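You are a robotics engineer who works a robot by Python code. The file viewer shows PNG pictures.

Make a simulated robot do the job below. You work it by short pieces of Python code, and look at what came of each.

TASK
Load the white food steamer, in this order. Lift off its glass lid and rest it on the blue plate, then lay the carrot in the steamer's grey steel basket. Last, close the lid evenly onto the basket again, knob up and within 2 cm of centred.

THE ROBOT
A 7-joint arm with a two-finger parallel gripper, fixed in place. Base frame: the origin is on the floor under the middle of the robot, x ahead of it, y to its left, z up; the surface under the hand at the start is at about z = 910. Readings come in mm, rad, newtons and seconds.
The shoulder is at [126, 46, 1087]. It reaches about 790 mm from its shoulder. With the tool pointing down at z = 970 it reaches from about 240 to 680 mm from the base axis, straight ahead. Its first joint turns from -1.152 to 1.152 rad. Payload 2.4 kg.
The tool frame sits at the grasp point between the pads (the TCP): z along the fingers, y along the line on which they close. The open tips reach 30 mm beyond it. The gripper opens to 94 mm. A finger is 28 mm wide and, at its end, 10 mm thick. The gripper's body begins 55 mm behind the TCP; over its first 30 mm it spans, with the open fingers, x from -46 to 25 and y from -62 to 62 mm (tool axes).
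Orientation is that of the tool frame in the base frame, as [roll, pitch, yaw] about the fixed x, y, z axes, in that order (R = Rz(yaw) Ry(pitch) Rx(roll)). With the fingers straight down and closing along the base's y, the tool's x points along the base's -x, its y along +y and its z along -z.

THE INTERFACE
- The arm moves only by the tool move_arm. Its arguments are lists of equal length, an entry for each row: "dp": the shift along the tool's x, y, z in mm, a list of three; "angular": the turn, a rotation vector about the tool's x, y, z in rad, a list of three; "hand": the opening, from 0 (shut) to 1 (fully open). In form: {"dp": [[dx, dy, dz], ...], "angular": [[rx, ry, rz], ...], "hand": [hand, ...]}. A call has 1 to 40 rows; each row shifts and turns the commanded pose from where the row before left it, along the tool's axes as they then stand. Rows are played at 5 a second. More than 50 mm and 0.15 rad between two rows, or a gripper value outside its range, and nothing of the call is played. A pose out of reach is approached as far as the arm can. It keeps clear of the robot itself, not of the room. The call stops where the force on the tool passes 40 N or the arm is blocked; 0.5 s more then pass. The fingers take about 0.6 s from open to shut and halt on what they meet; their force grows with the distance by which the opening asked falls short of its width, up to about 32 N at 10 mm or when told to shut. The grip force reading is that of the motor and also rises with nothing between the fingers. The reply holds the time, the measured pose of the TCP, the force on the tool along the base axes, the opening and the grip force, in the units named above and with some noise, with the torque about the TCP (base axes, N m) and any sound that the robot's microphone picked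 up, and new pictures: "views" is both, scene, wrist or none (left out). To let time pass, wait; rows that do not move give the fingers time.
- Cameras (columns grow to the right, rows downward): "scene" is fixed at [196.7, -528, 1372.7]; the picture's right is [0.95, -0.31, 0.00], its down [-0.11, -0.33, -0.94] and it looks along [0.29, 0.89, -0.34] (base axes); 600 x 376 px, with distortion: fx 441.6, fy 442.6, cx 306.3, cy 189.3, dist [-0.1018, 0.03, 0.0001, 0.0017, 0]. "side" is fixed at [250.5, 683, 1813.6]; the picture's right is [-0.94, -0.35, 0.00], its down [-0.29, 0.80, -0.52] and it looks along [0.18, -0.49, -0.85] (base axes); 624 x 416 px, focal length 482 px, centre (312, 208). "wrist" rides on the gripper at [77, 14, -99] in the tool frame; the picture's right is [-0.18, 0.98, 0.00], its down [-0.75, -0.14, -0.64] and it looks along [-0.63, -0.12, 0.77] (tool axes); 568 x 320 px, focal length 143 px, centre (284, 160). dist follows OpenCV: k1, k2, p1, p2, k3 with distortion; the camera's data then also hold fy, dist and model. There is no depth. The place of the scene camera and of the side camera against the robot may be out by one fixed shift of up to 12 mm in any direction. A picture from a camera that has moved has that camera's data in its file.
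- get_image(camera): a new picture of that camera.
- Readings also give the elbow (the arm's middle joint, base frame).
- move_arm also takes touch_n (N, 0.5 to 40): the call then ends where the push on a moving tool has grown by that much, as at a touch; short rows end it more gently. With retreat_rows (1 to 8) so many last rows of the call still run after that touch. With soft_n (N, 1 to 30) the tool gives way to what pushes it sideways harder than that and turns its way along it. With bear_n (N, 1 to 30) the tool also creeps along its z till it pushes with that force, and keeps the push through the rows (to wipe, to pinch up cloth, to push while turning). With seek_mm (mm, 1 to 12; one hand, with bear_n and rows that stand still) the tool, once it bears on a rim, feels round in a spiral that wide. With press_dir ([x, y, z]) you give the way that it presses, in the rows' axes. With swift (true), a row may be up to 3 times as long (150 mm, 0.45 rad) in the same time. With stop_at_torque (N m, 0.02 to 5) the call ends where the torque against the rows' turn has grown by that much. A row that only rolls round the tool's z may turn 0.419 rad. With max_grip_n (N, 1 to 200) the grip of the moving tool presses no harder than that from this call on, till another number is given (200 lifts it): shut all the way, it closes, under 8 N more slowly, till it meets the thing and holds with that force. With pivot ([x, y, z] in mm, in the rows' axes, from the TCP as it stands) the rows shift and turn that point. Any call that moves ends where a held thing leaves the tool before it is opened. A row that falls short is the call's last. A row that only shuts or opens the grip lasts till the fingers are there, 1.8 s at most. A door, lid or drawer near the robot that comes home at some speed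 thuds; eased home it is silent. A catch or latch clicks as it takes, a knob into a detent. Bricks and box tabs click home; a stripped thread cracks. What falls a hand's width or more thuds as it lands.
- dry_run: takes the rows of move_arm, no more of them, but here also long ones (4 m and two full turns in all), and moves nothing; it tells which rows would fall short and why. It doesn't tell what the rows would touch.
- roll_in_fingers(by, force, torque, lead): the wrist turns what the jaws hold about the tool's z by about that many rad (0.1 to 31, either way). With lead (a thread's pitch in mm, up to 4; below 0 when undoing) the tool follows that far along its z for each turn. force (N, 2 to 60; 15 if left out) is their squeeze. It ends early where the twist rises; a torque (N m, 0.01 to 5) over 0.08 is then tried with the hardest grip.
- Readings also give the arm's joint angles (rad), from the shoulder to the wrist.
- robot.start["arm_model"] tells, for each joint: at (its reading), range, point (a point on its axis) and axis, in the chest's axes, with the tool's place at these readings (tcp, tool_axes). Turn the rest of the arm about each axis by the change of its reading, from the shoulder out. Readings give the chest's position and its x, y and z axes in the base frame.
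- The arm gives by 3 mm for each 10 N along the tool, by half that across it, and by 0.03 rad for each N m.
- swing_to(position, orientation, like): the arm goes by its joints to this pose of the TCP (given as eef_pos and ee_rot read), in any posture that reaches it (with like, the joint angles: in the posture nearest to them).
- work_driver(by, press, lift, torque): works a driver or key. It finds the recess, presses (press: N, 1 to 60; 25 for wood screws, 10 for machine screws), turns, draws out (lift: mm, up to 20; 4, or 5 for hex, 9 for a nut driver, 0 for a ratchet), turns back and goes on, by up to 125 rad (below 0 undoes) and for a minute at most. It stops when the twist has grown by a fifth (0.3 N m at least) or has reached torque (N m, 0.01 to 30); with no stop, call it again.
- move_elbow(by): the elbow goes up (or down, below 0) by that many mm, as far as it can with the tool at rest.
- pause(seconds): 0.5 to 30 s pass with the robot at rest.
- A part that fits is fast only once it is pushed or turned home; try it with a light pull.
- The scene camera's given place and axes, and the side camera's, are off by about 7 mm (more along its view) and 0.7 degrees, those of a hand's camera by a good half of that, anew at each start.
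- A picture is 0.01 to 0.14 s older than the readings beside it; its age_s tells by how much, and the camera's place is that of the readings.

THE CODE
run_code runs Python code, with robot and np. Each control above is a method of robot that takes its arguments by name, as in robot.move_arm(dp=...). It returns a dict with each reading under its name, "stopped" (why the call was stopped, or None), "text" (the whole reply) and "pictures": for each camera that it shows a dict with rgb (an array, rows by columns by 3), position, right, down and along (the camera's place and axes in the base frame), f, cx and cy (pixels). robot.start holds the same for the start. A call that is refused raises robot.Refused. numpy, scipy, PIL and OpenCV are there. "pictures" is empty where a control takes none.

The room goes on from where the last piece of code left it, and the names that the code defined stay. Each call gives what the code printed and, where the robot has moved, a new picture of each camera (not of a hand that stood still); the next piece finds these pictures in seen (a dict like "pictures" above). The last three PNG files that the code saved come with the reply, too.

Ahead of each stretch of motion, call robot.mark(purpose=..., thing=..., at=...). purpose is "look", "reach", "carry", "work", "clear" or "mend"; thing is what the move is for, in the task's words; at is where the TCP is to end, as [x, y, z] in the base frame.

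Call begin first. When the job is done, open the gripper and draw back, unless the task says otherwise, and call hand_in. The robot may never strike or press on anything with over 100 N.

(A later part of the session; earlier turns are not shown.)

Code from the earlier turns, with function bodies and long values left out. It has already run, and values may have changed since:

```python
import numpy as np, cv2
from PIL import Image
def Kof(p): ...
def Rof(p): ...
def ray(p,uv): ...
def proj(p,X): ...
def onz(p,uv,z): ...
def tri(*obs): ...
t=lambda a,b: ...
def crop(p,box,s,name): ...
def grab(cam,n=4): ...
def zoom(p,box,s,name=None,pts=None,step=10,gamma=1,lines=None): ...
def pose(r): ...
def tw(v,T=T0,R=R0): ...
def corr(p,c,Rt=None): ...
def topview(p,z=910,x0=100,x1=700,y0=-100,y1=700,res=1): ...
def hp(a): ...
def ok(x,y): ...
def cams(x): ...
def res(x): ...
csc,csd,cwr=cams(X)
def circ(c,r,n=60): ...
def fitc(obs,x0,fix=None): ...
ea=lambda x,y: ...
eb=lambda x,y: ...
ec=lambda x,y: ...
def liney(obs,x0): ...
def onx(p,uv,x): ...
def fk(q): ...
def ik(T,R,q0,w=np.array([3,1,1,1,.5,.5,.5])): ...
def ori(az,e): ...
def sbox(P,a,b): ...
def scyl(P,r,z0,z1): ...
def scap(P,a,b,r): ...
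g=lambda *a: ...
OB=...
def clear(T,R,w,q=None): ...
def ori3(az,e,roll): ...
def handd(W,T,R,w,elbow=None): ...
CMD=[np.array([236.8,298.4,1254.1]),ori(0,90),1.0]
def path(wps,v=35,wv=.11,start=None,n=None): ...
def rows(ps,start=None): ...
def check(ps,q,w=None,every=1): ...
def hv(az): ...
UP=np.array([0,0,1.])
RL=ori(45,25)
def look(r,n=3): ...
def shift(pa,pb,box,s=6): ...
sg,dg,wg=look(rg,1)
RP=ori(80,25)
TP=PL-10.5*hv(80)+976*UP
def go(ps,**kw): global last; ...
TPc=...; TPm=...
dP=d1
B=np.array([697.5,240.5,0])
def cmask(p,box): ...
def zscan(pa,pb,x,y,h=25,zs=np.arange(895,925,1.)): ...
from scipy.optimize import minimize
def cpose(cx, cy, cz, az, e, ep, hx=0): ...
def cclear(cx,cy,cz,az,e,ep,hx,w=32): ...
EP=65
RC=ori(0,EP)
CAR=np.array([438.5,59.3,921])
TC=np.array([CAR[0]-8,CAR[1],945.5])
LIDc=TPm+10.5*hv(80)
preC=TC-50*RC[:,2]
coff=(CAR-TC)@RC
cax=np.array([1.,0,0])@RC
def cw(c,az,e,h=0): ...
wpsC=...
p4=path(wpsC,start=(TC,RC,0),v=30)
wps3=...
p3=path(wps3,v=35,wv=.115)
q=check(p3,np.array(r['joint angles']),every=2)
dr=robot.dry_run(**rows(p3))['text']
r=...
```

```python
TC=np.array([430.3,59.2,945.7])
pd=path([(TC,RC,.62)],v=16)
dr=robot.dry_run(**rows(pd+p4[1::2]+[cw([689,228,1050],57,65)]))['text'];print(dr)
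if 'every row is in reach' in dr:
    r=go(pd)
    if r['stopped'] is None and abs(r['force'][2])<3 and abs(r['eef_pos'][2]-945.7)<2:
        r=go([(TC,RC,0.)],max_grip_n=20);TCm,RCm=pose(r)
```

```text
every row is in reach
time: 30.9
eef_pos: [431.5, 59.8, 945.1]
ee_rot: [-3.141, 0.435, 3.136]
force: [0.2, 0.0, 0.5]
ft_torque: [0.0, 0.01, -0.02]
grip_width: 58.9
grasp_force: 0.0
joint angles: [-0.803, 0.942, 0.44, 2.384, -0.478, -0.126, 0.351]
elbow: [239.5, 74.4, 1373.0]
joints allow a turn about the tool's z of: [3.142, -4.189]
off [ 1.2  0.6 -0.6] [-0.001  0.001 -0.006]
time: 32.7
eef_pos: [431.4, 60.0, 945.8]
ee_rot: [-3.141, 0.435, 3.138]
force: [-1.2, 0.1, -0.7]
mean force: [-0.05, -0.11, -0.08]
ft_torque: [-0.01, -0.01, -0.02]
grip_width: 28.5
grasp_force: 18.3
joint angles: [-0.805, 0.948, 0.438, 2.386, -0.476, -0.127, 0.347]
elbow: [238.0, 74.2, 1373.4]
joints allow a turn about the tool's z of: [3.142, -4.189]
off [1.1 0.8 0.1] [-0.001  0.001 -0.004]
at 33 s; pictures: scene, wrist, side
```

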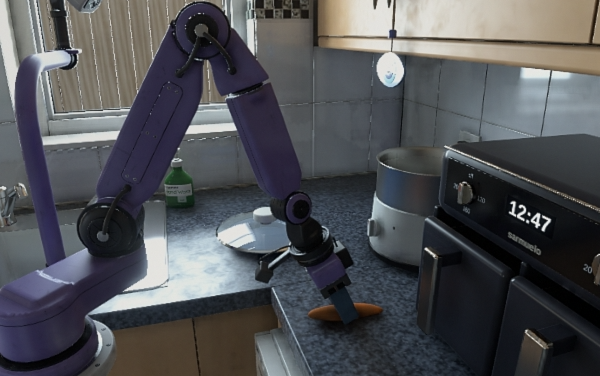

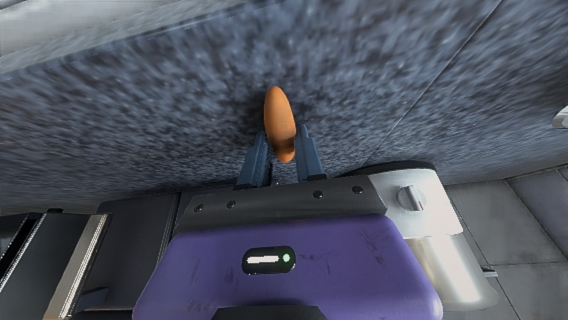

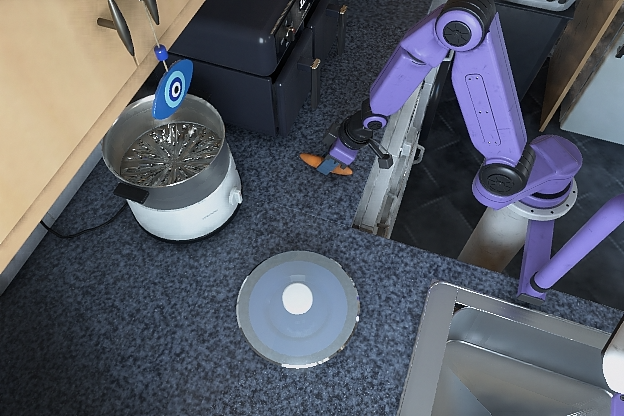

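```python
wc=seen['wrist']
coff=(CAR+[0,.5,0]-TCm)@RC;coff[1]=0
wpsC=[cw([438,68,1000],6,65),cw([480,150,1135],35,54),cw([600,190,1172],50,43),cw([677,224,1163],52,40),cw([686,232,1132],52,42)]
p4=path(wpsC,v=30)
q=check(p4,np.array(r['joint angles']),30,every=2)
for T,R,h in p4[12:]:
    c=T+R@coff;a=R@cax;print(c.round(),round(min(scap(OB['pot'],c-40*a,c+40*a,15).min(),scap(OB['pot'],c-59*a,c+59*a,9).min())),end='; ')
dr=robot.dry_run(**rows(p4))['text'];print(dr)
if 'every row is in reach' in dr:
    robot.mark(purpose='carry',thing='carrot',at=cw([689,228,1054],57,65)[0].tolist())
    r=go(p4)
    s1,d1,w1=look(r,1);T1,R1=pose(r);print(clear(T1,R1,30,r['joint angles']))
    zoom(s1,(330,20,480,220),6,'a.png',gamma=.7);zoom(d1,(85,0,305,220),5,'b.png')
```

```text
0 [430.  59. 948.] [-0.8   0.95  0.43  2.39 -0.52 -0.12  0.38] 0.0 {}
2 [430.  60. 964.] [-0.76  0.89  0.36  2.4  -0.85 -0.08  0.72] 0.0 {}
4 [431.  63. 995.] [-0.35  0.28  0.17  2.5  -0.2   0.04  0.21] 0.1 {}
6 [ 432.   70. 1038.] [-0.32  0.24  0.02  2.45  0.12  0.24 -0.17] 0.0 {}
8 [ 439.   92. 1085.] [-0.31  0.21 -0.09  2.36  0.24  0.4  -0.38] 0.0 {}
10 [ 453.  121. 1129.] [-0.31  0.18 -0.13  2.24  0.37  0.53 -0.6 ] 0.0 {}
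12 [ 471.  144. 1159.] [-0.31  0.16 -0.1   2.12  0.49  0.6  -0.81] 0.0 {}
14 [ 506.  157. 1177.] [-0.3   0.18  0.01  1.98  0.66  0.66 -1.05] 0.0 {}
16 [ 557.  169. 1189.] [-0.28  0.2   0.17  1.77  0.79  0.74 -1.23] 0.0 {'fryer': (50.6, 'body'), 'pot': (47.3, 'finger')}
18 [ 603.  183. 1192.] [-0.28  0.19  0.33  1.57  0.84  0.79 -1.27] 0.0 {'charm': (45.5, 'box'), 'cup': (53.0, 'box'), 'fryer': (55.3, 'cam'), 'pot': (41.5, 'finger')}
20 [ 649.  201. 1188.] [-0.28  0.17  0.5   1.34  0.84  0.81 -1.24] 0.0 {'charm': (28.0, 'box'), 'cup': (37.2, 'ring'), 'fryer': (55.1, 'cam'), 'pot': (58.5, 'finger')}
22 [ 670.  214. 1178.] [-0.28  0.15  0.59  1.23  0.83  0.82 -1.21] 0.0 {'charm': (30.6, 'box'), 'cup': (19.4, 'wrist')}
24 [ 676.  218. 1159.] [-0.28  0.14  0.64  1.21  0.82  0.79 -1.21] 0.0 {'charm': (39.5, 'body'), 'cup': (21.4, 'wrist'), 'pot': (55.1, 'cam')}
26 [ 676.  219. 1152.] [-0.28  0.14  0.65  1.22  0.81  0.79 -1.21] 0.0 {'charm': (43.7, 'box'), 'cup': (24.3, 'wrist'), 'pot': (50.0, 'body')}
[ 481.  151. 1136.] 63; [ 495.  159. 1145.] 56; [ 516.  166. 1155.] 50; [ 541.  173. 1162.] 44; [ 567.  180. 1168.] 42; [ 591.  187. 1172.] 35; [ 613.  195. 1172.] 26; [ 637.  205. 1171.] 20; [ 659.  214. 1168.] 16; [ 675.  222. 1164.] 22; [ 681.  227. 1158.] 25; [ 684.  230. 1148.] 26; [ 686.  231. 1139.] 28; [ 686.  232. 1134.] 28; [ 686.  232. 1132.] 28; every row is in reach
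time: 38.7
eef_pos: [676.2, 220.9, 1153.0]
ee_rot: [-3.14, 0.839, -2.232]
force: [0.5, 0.0, -0.3]
ft_torque: [-0.01, 0.03, -0.03]
grip_width: 28.5
grasp_force: 17.8
joint angles: [0.291, -0.593, 0.719, 1.086, 0.693, 0.723, -0.991]
elbow: [329.1, 24.6, 1319.0]
joints allow a turn about the tool's z of: [4.189, -2.269]
off [0.2 1.7 0.9] [ 0.    -0.002  0.001]
{'charm': (42.2, 'body'), 'cup': (23.7, 'wrist'), 'fryer': (61.8, 'wrist'), 'pot': (49.9, 'cam'), 'lid': (278.0, 'finger')}
at 39 s; pictures: scene, wrist, side, a.png, b.png
```

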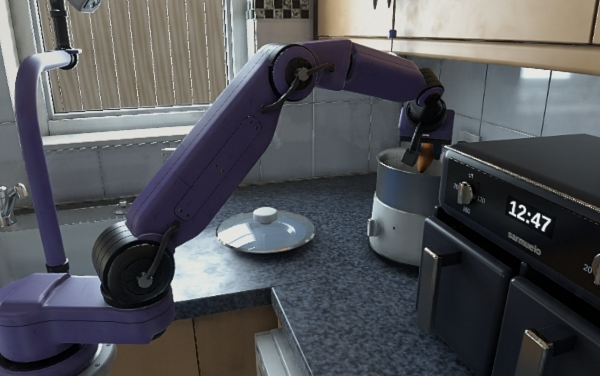

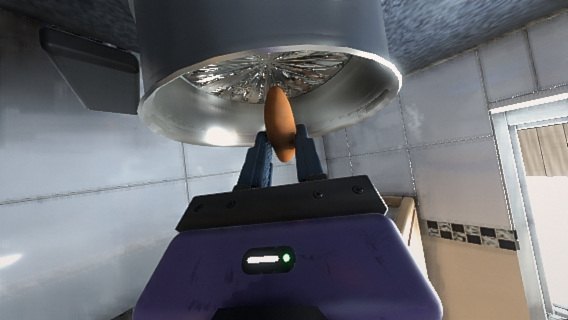

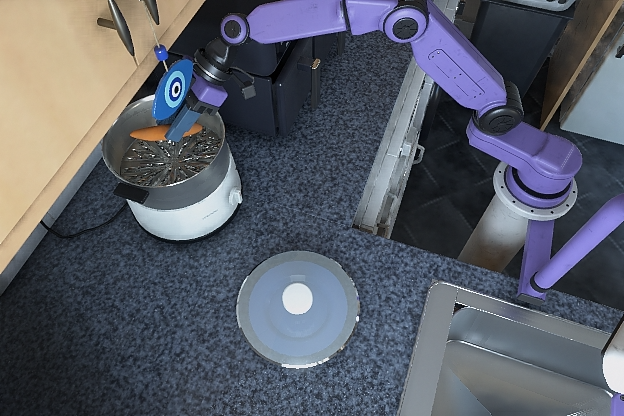

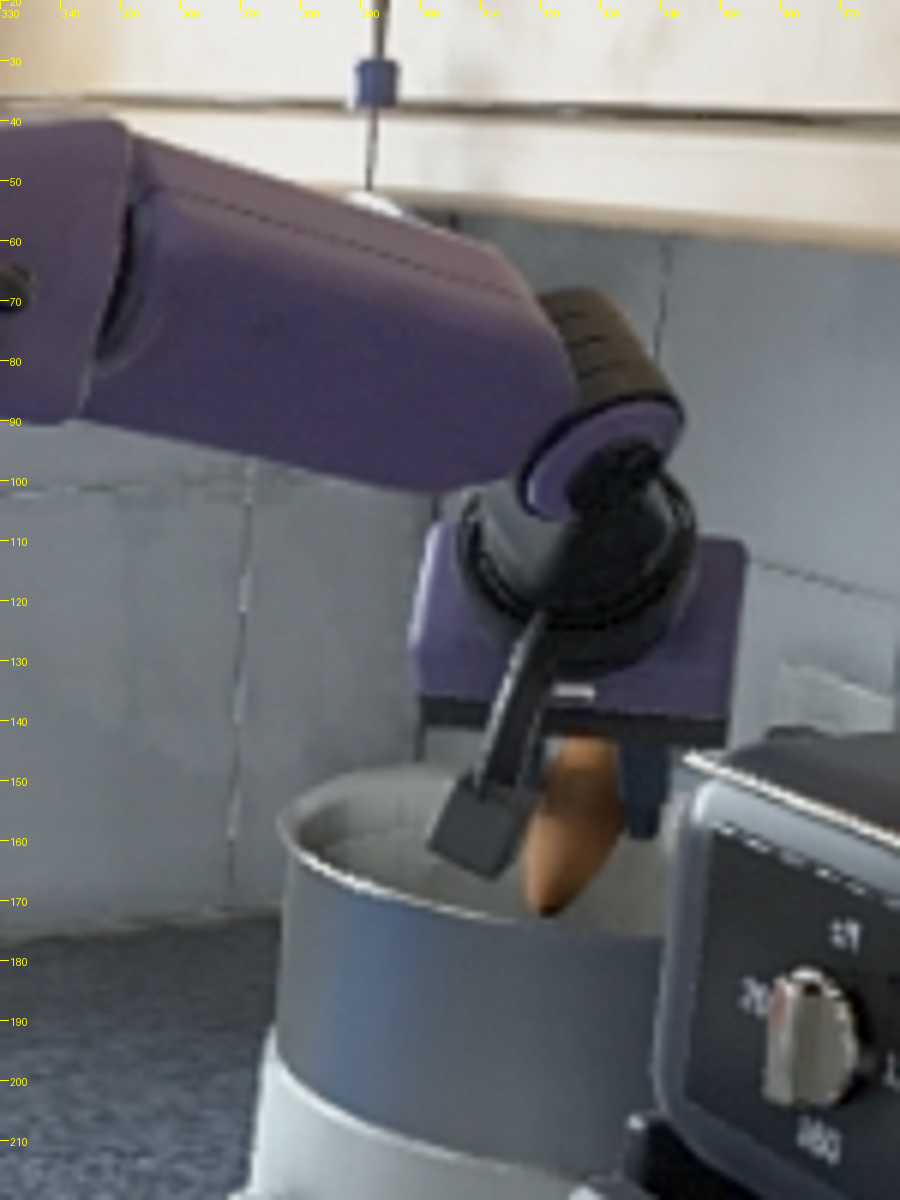

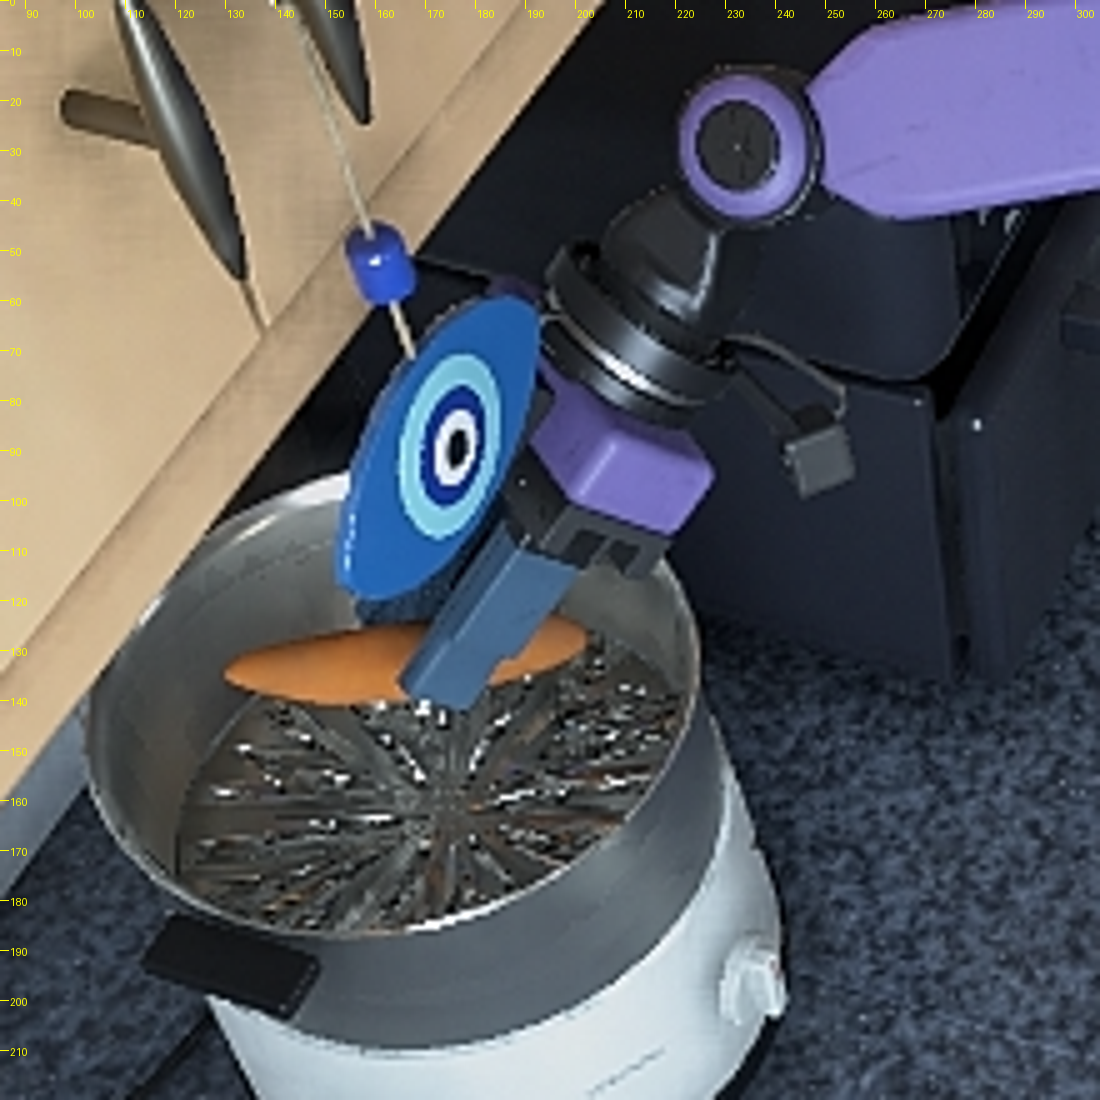

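```python
p5=path([cw([690,232,1092],55,52),cw([689,227,1064],57,64)],v=18,wv=.08)
p6=[cw([689,227,z],57,64) for z in(1061,1058,1056,1054,1052,1050,1048,1046)]
q=check(p5+p6,np.array(r['joint angles']),30,every=2)
dr=robot.dry_run(**rows(p5+p6))['text'];print(dr)
if 'every row is in reach' in dr:
    r=go(p5+p6,touch_n=2.5)
    s1,d1,w1=look(r,1);T1,R1=pose(r);print(T1+R1@coff,clear(T1,R1,48,r['joint angles']))
    zoom(s1,(330,20,480,220),6,'a.png',gamma=.7);zoom(d1,(85,0,305,220),5,'b.png')
```

```text
0 [ 677.  219. 1149.] [ 0.29 -0.59  0.73  1.08  0.68  0.73 -0.99] 0.0 {'charm': (45.2, 'body'), 'cup': (23.8, 'wrist'), 'pot': (47.8, 'body')}
2 [ 680.  221. 1130.] [ 0.28 -0.59  0.8   0.98  0.58  0.81 -0.92] 0.0 {'charm': (55.3, 'body'), 'cup': (22.0, 'wrist'), 'fryer': (57.1, 'fore'), 'pot': (34.9, 'body')}
4 [ 683.  222. 1113.] [ 0.26 -0.58  0.87  0.85  0.48  0.92 -0.84] 0.0 {'charm': (54.6, 'wrist'), 'cup': (21.9, 'wrist'), 'fryer': (55.5, 'fore'), 'pot': (26.3, 'body')}
6 [ 684.  222. 1099.] [ 0.24 -0.57  0.96  0.7   0.38  1.06 -0.77] 0.0 {'charm': (45.0, 'wrist'), 'cup': (22.7, 'wrist'), 'fryer': (55.2, 'fore'), 'pot': (23.1, 'body')}
8 [ 685.  221. 1090.] [ 0.21 -0.55  1.05  0.53  0.3   1.2  -0.72] 0.0 {'charm': (37.1, 'wrist'), 'cup': (23.5, 'wrist'), 'fryer': (55.4, 'fore'), 'pot': (23.1, 'body')}
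10 [ 685.  221. 1086.] [ 0.21 -0.54  1.06  0.52  0.29  1.21 -0.72] 0.0 {'charm': (37.0, 'wrist'), 'cup': (26.5, 'wrist'), 'fryer': (54.9, 'fore'), 'pot': (22.0, 'body')}
12 [ 685.  221. 1081.] [ 0.21 -0.55  1.06  0.54  0.29  1.19 -0.72] 0.0 {'charm': (38.9, 'wrist'), 'cup': (31.5, 'wrist'), 'fryer': (53.8, 'fore'), 'pot': (20.2, 'body')}
14 [ 685.  221. 1077.] [ 0.21 -0.55  1.06  0.55  0.3   1.18 -0.73] 0.0 {'charm': (40.6, 'wrist'), 'cup': (35.5, 'wrist'), 'fryer': (52.9, 'fore'), 'pot': (18.6, 'cam')}
16 [ 685.  221. 1073.] [ 0.22 -0.55  1.06  0.57  0.3   1.16 -0.73] 0.0 {'charm': (42.5, 'wrist'), 'cup': (39.5, 'wrist'), 'fryer': (52.0, 'fore'), 'pot': (16.9, 'cam')}
17 [ 685.  221. 1071.] [ 0.22 -0.55  1.06  0.58  0.3   1.15 -0.73] 0.0 {'charm': (43.4, 'wrist'), 'cup': (41.5, 'wrist'), 'fryer': (51.6, 'fore'), 'pot': (16.2, 'cam')}
every row is in reach
time: 43.7
eef_pos: [685.6, 221.4, 1075.2]
ee_rot: [3.141, 0.457, -2.145]
force: [-0.8, 0.1, -0.8]
ft_torque: [-0.01, -0.01, -0.01]
grip_width: 28.5
grasp_force: 17.6
joint angles: [0.049, -0.346, 0.986, 0.705, 0.323, 1.11, -0.794]
elbow: [380.0, 69.8, 1259.2]
joints allow a turn about the tool's z of: [3.84, -2.269]
stopped in row 18: the force on the tool changed by as much as was asked; the commanded pose now lies on the row's line, as far along as the tool got
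off [0.7 0.7 0. ] [ 0.003 -0.001  0.002]
[ 689.721  227.799 1050.552] {'charm': (41.5, 'wrist'), 'cup': (37.2, 'wrist'), 'fryer': (59.7, 'fore'), 'pot': (17.0, 'cam'), 'lid': (229.3, 'finger')}
at 44 s; pictures: scene, wrist, side, a.png, b.png
```

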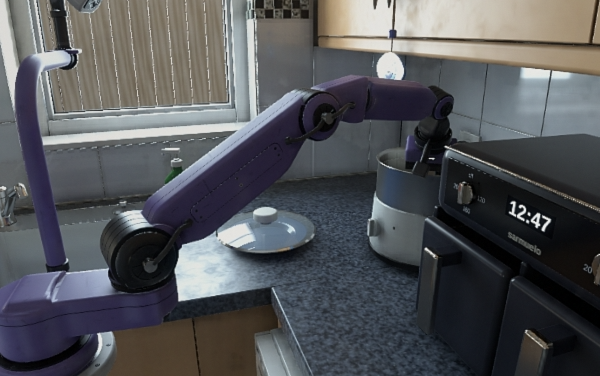

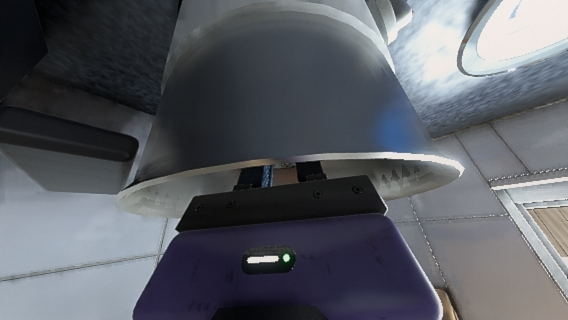

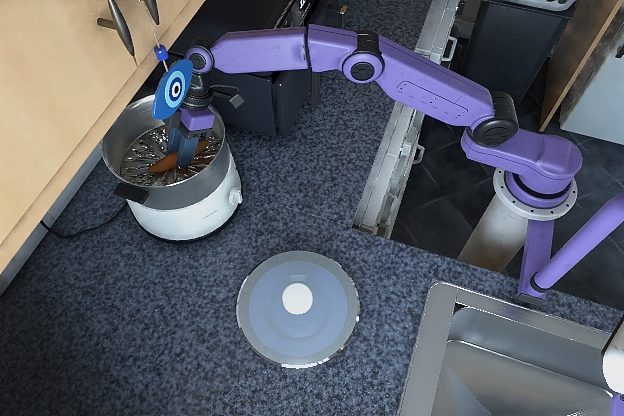

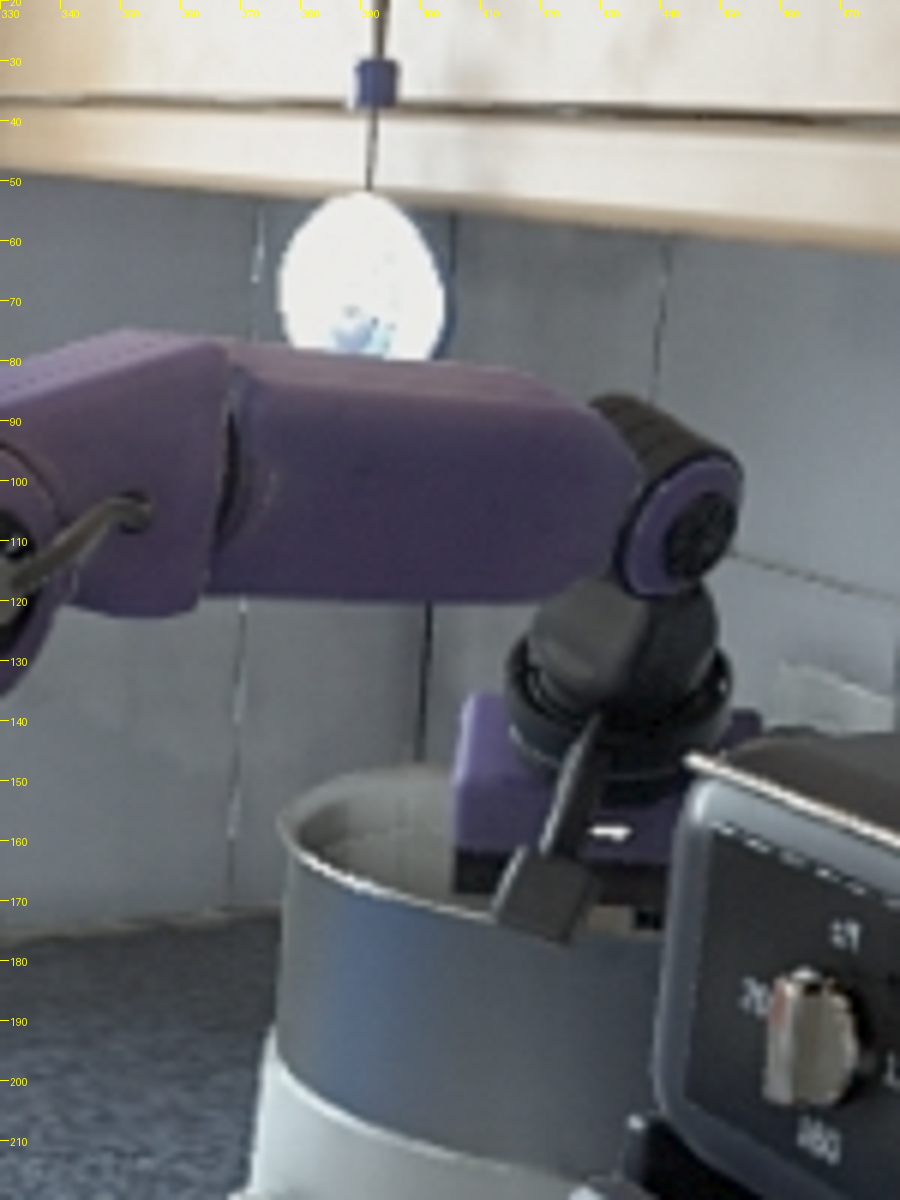

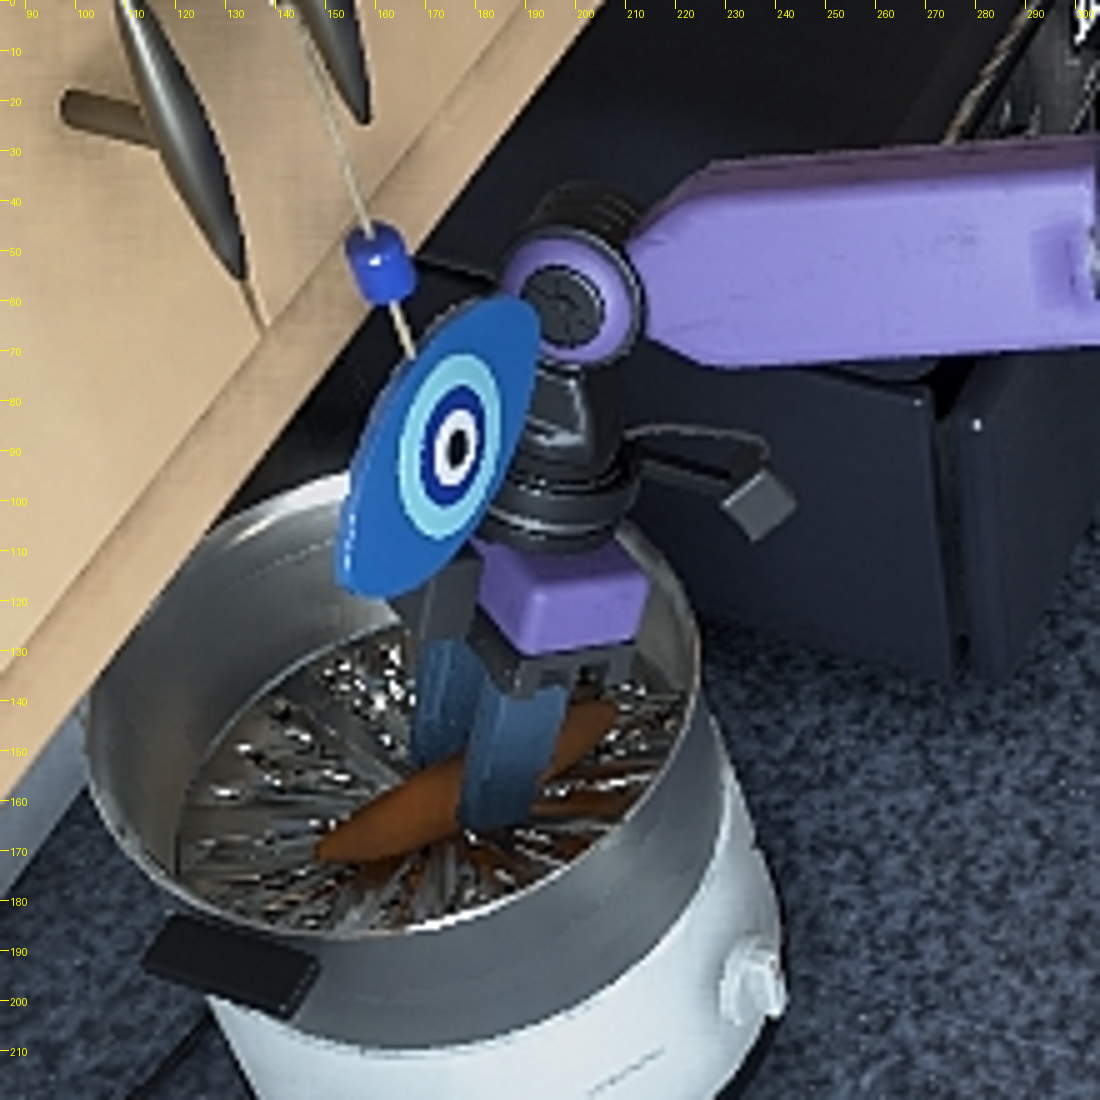

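```python
preL=TPc-30*hv(80)+42*UP
wpsX=[cw([690,230,1090],56,53,.52),cw([684,230,1135],53,41,.55),cw([635,208,1160],54,36,.65),(np.array([490,240,1165.]),ori(64,29),.8),(np.array([402,325,1080.]),ori(78,26),.85),(preL,RP,.85)]
p7=path(wpsX,start=(CMD[0],CMD[1],.52),v=32,wv=.1)
q=check(p7,np.array(r['joint angles']),every=2);print(len(p7))
dr=robot.dry_run(**rows(p7+[(TPc,RP,.8)]))['text'];print(dr)
if 'every row is in reach' in dr:
    robot.mark(purpose='clear',thing='carrot',at=CMD[0].tolist())
    r=go([(CMD[0],CMD[1],.52)],max_grip_n=200)
    robot.mark(purpose='reach',thing='glass lid',at=TPm.tolist())
    r=go(p7)
    s1,d1,w1=look(r,2);T1,R1=pose(r)
    zoom(d1,(85,60,265,220),5,'a.png');print(shift(dP,d1,(260,340,335,372)))
    mod=np.vstack([circ([LIDc[0],LIDc[1],z],27,24) for z in(963,980)])
    zoom(w1,(200,50,370,190),6,'b.png',pts=proj(w1,mod))
```

```text
0 [ 685.  221. 1076.] [ 0.05 -0.35  0.98  0.72  0.32  1.11 -0.79] 0.0 {'charm': (41.6, 'wrist'), 'cup': (36.3, 'wrist'), 'fryer': (59.9, 'fore'), 'pot': (18.1, 'body')}
2 [ 685.  221. 1085.] [ 0.06 -0.34  0.94  0.78  0.37  1.06 -0.83] 0.0 {'charm': (44.3, 'wrist'), 'cup': (31.5, 'wrist'), 'fryer': (59.4, 'fore'), 'pot': (19.0, 'body')}
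4 [ 684.  220. 1103.] [ 0.07 -0.34  0.86  0.89  0.46  0.96 -0.9 ] 0.0 {'charm': (51.7, 'wrist'), 'cup': (23.5, 'wrist'), 'fryer': (59.4, 'fore'), 'pot': (22.4, 'body')}
6 [ 681.  219. 1131.] [ 0.08 -0.33  0.75  1.06  0.63  0.83 -1.01] 0.0 {'charm': (55.7, 'body'), 'cup': (19.1, 'wrist'), 'pot': (35.6, 'body')}
8 [ 673.  216. 1156.] [ 0.09 -0.33  0.65  1.21  0.81  0.73 -1.16] 0.0 {'charm': (42.5, 'box'), 'cup': (25.7, 'wrist'), 'fryer': (55.9, 'wrist'), 'pot': (49.5, 'finger')}
10 [ 638.  196. 1176.] [ 0.1  -0.3   0.48  1.45  0.99  0.7  -1.36] 0.0 {'charm': (43.1, 'box'), 'cup': (53.6, 'wrist'), 'fryer': (47.0, 'cam'), 'pot': (36.0, 'finger')}
12 [ 593.  198. 1177.] [ 0.11 -0.32  0.34  1.69  1.19  0.66 -1.59] 0.0 {'charm': (59.1, 'box'), 'fryer': (52.3, 'ring'), 'pot': (30.6, 'finger')}
14 [ 540.  215. 1173.] [ 0.11 -0.37  0.23  1.91  1.4   0.65 -1.82] 0.0 {'pot': (25.4, 'finger')}
16 [ 493.  238. 1166.] [ 0.11 -0.44  0.15  2.07  1.55  0.66 -2.  ] 0.0 {'pot': (45.4, 'finger')}
18 [ 457.  265. 1147.] [ 0.1  -0.51  0.15  2.17  1.71  0.68 -2.18] 0.0 {}
20 [ 426.  298. 1114.] [ 0.08 -0.6   0.24  2.23  1.9   0.73 -2.42] 0.0 {}
22 [ 401.  326. 1078.] [ 0.07 -0.68  0.35  2.27  2.09  0.79 -2.64] 0.0 {}
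24 [ 383.  346. 1048.] [ 0.06 -0.74  0.45  2.29  2.25  0.85 -2.8 ] 0.0 {'lid': (45.1, 'finger')}
26 [ 375.  356. 1029.] [ 0.05 -0.78  0.52  2.29  2.33  0.89 -2.88] 0.0 {'lid': (29.3, 'finger')}
28 [ 372.  359. 1023.] [ 0.05 -0.79  0.55  2.29  2.36  0.9  -2.91] 0.0 {'lid': (24.1, 'finger')}
29
every row is in reach
time: 44.3
eef_pos: [685.6, 221.3, 1075.2]
ee_rot: [3.141, 0.457, -2.145]
force: [0.5, 0.8, -0.2]
mean force: [-0.27, 0.15, 0.04]
ft_torque: [-0.02, 0.01, 0.02]
grip_width: 48.3
grasp_force: 0.1
joint angles: [0.049, -0.346, 0.986, 0.707, 0.323, 1.11, -0.794]
elbow: [380.0, 69.8, 1259.2]
joints allow a turn about the tool's z of: [3.84, -2.269]
off [0.7 0.6 0. ] [ 0.003 -0.001  0.002]
time: 50.4
eef_pos: [372.0, 359.5, 1023.8]
ee_rot: [3.14, 1.132, -1.749]
force: [0.7, -0.4, -0.1]
ft_torque: [0.01, -0.02, 0.0]
grip_width: 79.4
grasp_force: 0.0
joint angles: [0.787, -1.632, 0.712, 1.887, 2.318, 0.702, -2.707]
elbow: [234.7, 62.0, 1323.6]
joints allow a turn about the tool's z of: [5.76, -0.349]
off [0.  0.8 1. ] [-0.002  0.001 -0.002]
(array([0., 0.]), 0.9998743534088135)
at 50 s; pictures: scene, wrist, side, a.png, b.png
```

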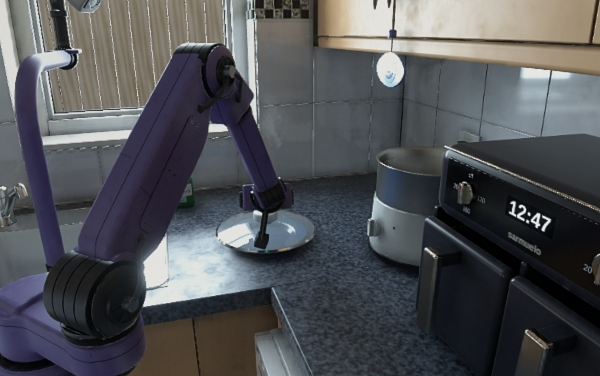

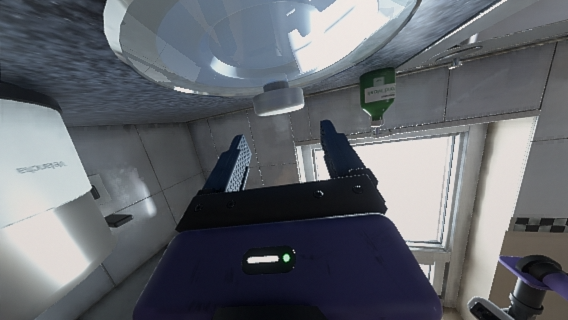

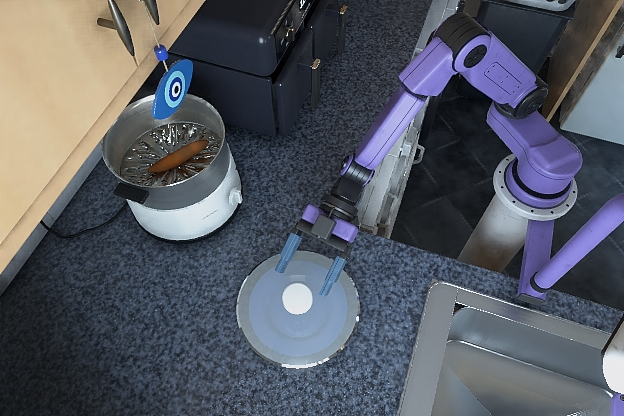

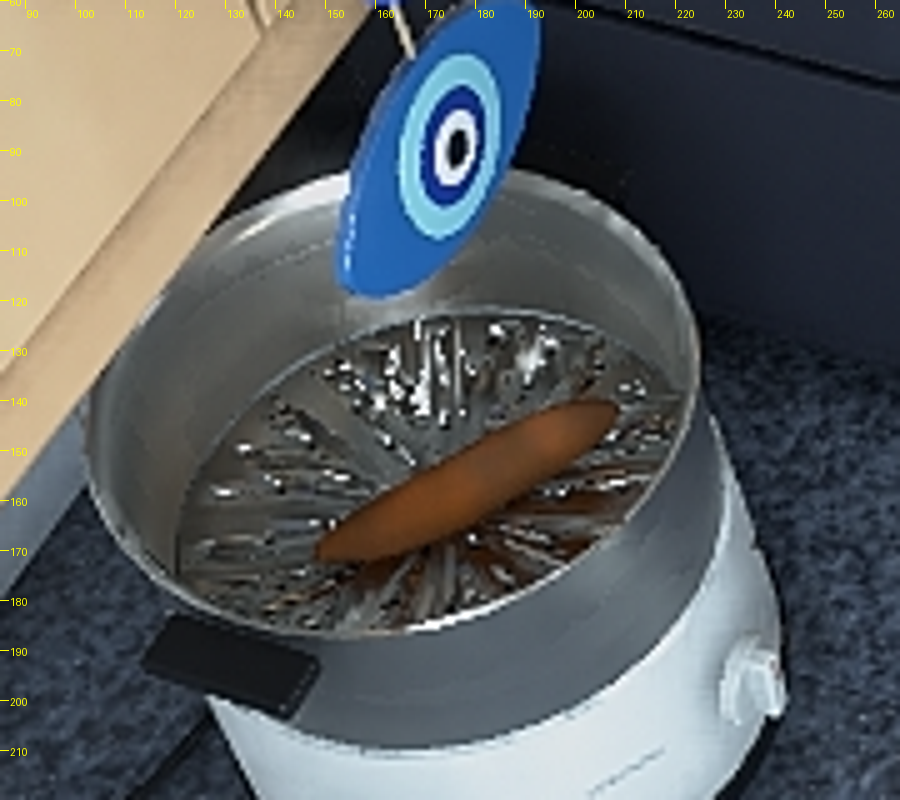

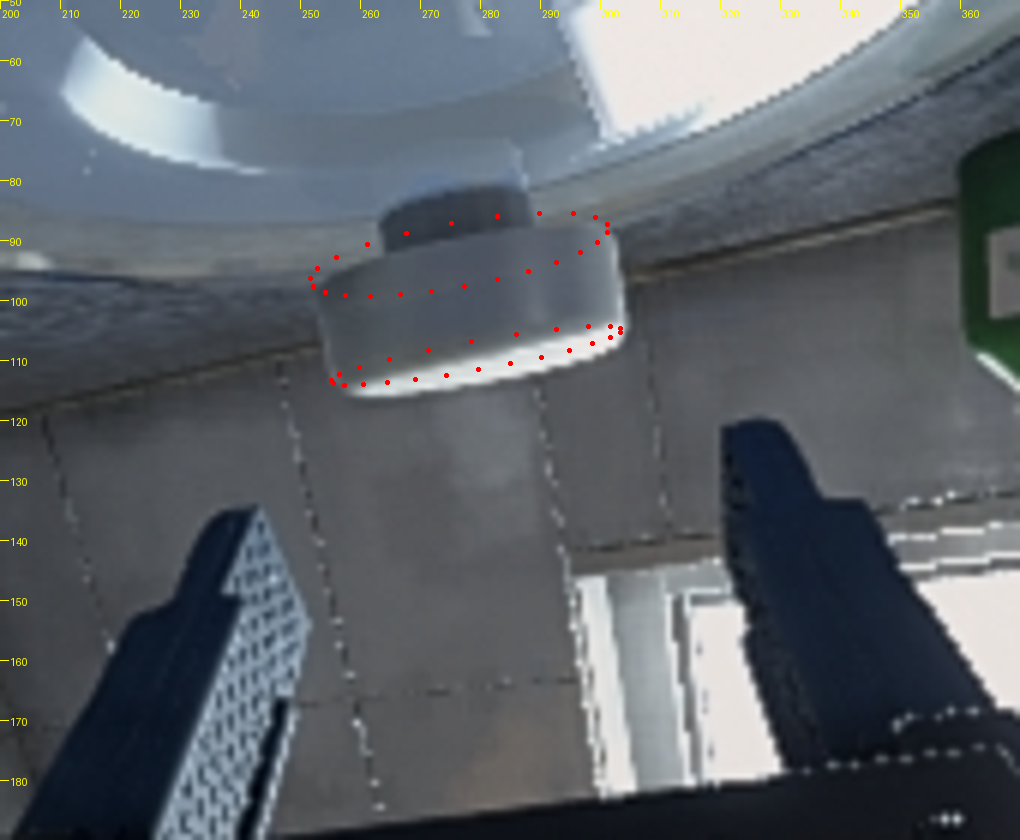

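```python
Tq=TPc+[.6,.4,1.0]
r=go(path([(Tq,RP,.78)],v=18))
if r['stopped'] is None and np.linalg.norm(r['force'])<3.5:
    r=go([(Tq,RP,0.)]);TPm2,_=pose(r)
    s1,d1,w1=look(r,1)
    Image.fromarray(np.vstack([wg['rgb'],w1['rgb']])).resize((1136,1280)).save('c.png')
```

```text
time: 52.0
eef_pos: [377.5, 390.4, 981.4]
ee_rot: [-3.141, 1.139, -1.747]
force: [-0.3, -0.4, 0.9]
ft_torque: [-0.02, 0.03, 0.0]
grip_width: 74.9
grasp_force: 0.2
joint angles: [0.74, -1.625, 0.867, 1.772, 2.409, 0.726, -2.779]
elbow: [248.7, 95.2, 1284.4]
joints allow a turn about the tool's z of: [5.934, -0.349]
off [-0.3  1.7 -0.4] [ 0.004 -0.001 -0.002]
time: 53.0
eef_pos: [377.4, 390.5, 981.4]
ee_rot: [-3.141, 1.139, -1.745]
force: [0.0, 0.3, 0.0]
mean force: [-0.32, 0.1, 0.27]
ft_torque: [0.01, 0.01, 0.01]
grip_width: 54.4
grasp_force: 31.9
joint angles: [0.74, -1.627, 0.867, 1.772, 2.407, 0.726, -2.779]
elbow: [248.7, 95.2, 1284.4]
joints allow a turn about the tool's z of: [5.934, -0.349]
off [-0.4  1.8 -0.4] [ 0.004 -0.001 -0.   ]
at 53 s; pictures: scene, wrist, side, c.png
```

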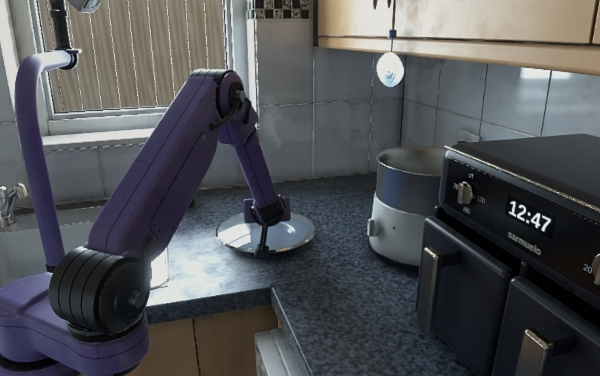

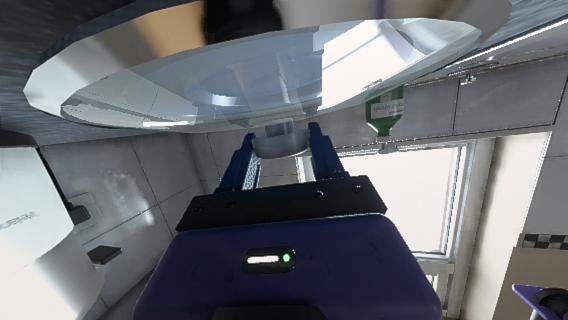

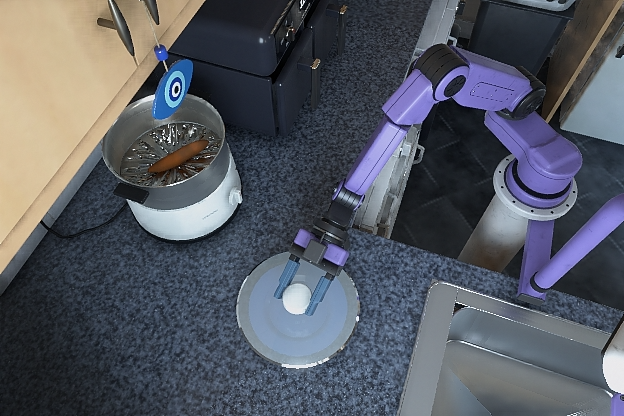

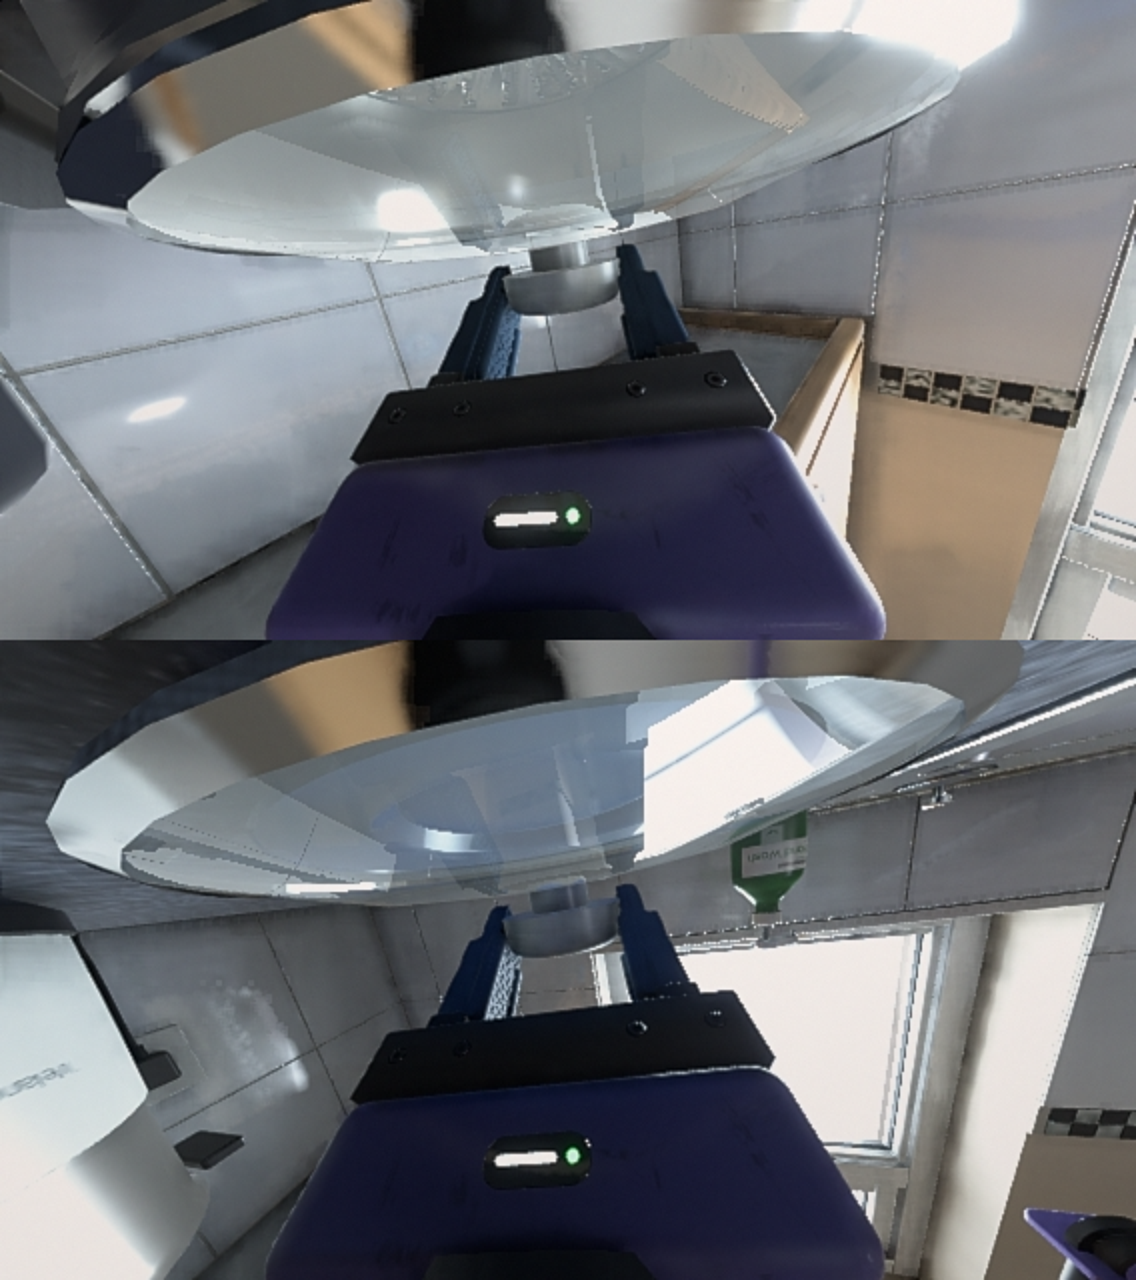

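```python
TF=np.array([697.8,240.3,1170])-9.7*hv(45)
wpsB=[(TP+[8,-14,75],ori(78,25),0),(np.array([465,255,1186.]),ori(58,25),0),(TF+22*UP-90*hv(25),RL,0),(TF+14*UP,RL,0)]
p8=path(wpsB,v=28)
q=check(p8,np.array(r['joint angles']),55,every=3)
print([(round(np.hypot(*(T+9.7*R[:,2]/np.cos(np.radians(25))-B)[:2])-228),round(T[2]-1170)) for T,R,h in p8])
dr=robot.dry_run(**rows(p8))['text'];print(dr)
if 'every row is in reach' in dr:
    robot.mark(purpose='carry',thing='glass lid',at=TF.tolist())
    r=go(p8)
    s1,d1,w1=look(r,1);T1,R1=pose(r)
    mod=circ(B+(1122+T1[2]-1170)*UP,115)
    zoom(s1,(355,90,475,210),7,'a.png',gamma=.7,pts=proj(s1,mod));zoom(d1,(80,60,260,220),6,'b.png',pts=proj(d1,mod))
```

```text
0 [378. 389. 984.] [ 0.74 -1.63  0.86  1.78  2.4   0.72 -2.78] 0.0 {'lid': (-0.4, 'finger')}
3 [ 379.  385. 1011.] [ 0.74 -1.62  0.78  1.8   2.36  0.68 -2.72] 0.0 {'lid': (6.0, 'finger')}
6 [ 388.  368. 1065.] [ 0.75 -1.6   0.62  1.85  2.26  0.59 -2.58] 0.0 {}
9 [ 411.  325. 1129.] [ 0.77 -1.54  0.41  1.91  2.13  0.48 -2.39] 0.0 {}
12 [ 446.  274. 1177.] [ 0.78 -1.45  0.27  1.91  1.93  0.39 -2.13] 0.0 {}
15 [ 493.  236. 1188.] [ 0.78 -1.35  0.28  1.86  1.84  0.36 -2.02] 0.0 {}
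18 [ 563.  204. 1191.] [ 0.78 -1.23  0.39  1.68  1.66  0.34 -1.83] 0.0 {'pot': (46.0, 'finger')}
21 [ 629.  198. 1191.] [ 0.75 -1.13  0.56  1.4   1.37  0.37 -1.53] 0.0 {'charm': (42.3, 'box'), 'fryer': (48.3, 'wrist'), 'pot': (52.9, 'finger')}
24 [ 676.  221. 1186.] [ 0.7  -1.09  0.74  1.1   1.1   0.41 -1.24] 0.0 {'charm': (31.2, 'box'), 'fryer': (43.2, 'wrist'), 'pot': (44.1, 'cam')}
27 [ 691.  233. 1184.] [ 0.68 -1.07  0.81  0.98  0.99  0.43 -1.12] 0.0 {'charm': (29.9, 'box'), 'cup': (51.4, 'wrist'), 'fryer': (51.1, 'fore'), 'pot': (28.6, 'cam')}
[(127, -186), (127, -181), (126, -171), (124, -159), (120, -143), (115, -124), (108, -105), (98, -84), (85, -62), (70, -41), (54, -22), (38, -5), (22, 7), (7, 15), (-9, 17), (-29, 18), (-51, 20), (-74, 21), (-97, 21), (-118, 22), (-138, 22), (-157, 21), (-177, 20), (-194, 18), (-209, 16), (-219, 15), (-226, 14), (-228, 14)]
every row is in reach
time: 58.9
eef_pos: [690.8, 234.6, 1182.6]
ee_rot: [-3.139, 1.133, -2.357]
force: [0.3, 0.5, -3.1]
ft_torque: [-0.03, 0.01, -0.03]
grip_width: 54.4
grasp_force: 31.9
joint angles: [0.347, -0.684, 0.67, 1.239, 1.253, 0.422, -1.426]
elbow: [315.4, 20.8, 1330.9]
joints allow a turn about the tool's z of: [4.538, -2.443]
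off [-0.1  1.2 -1.4] [-0.002  0.    -0.003]
at 59 s; pictures: scene, wrist, side, a.png, b.png
```

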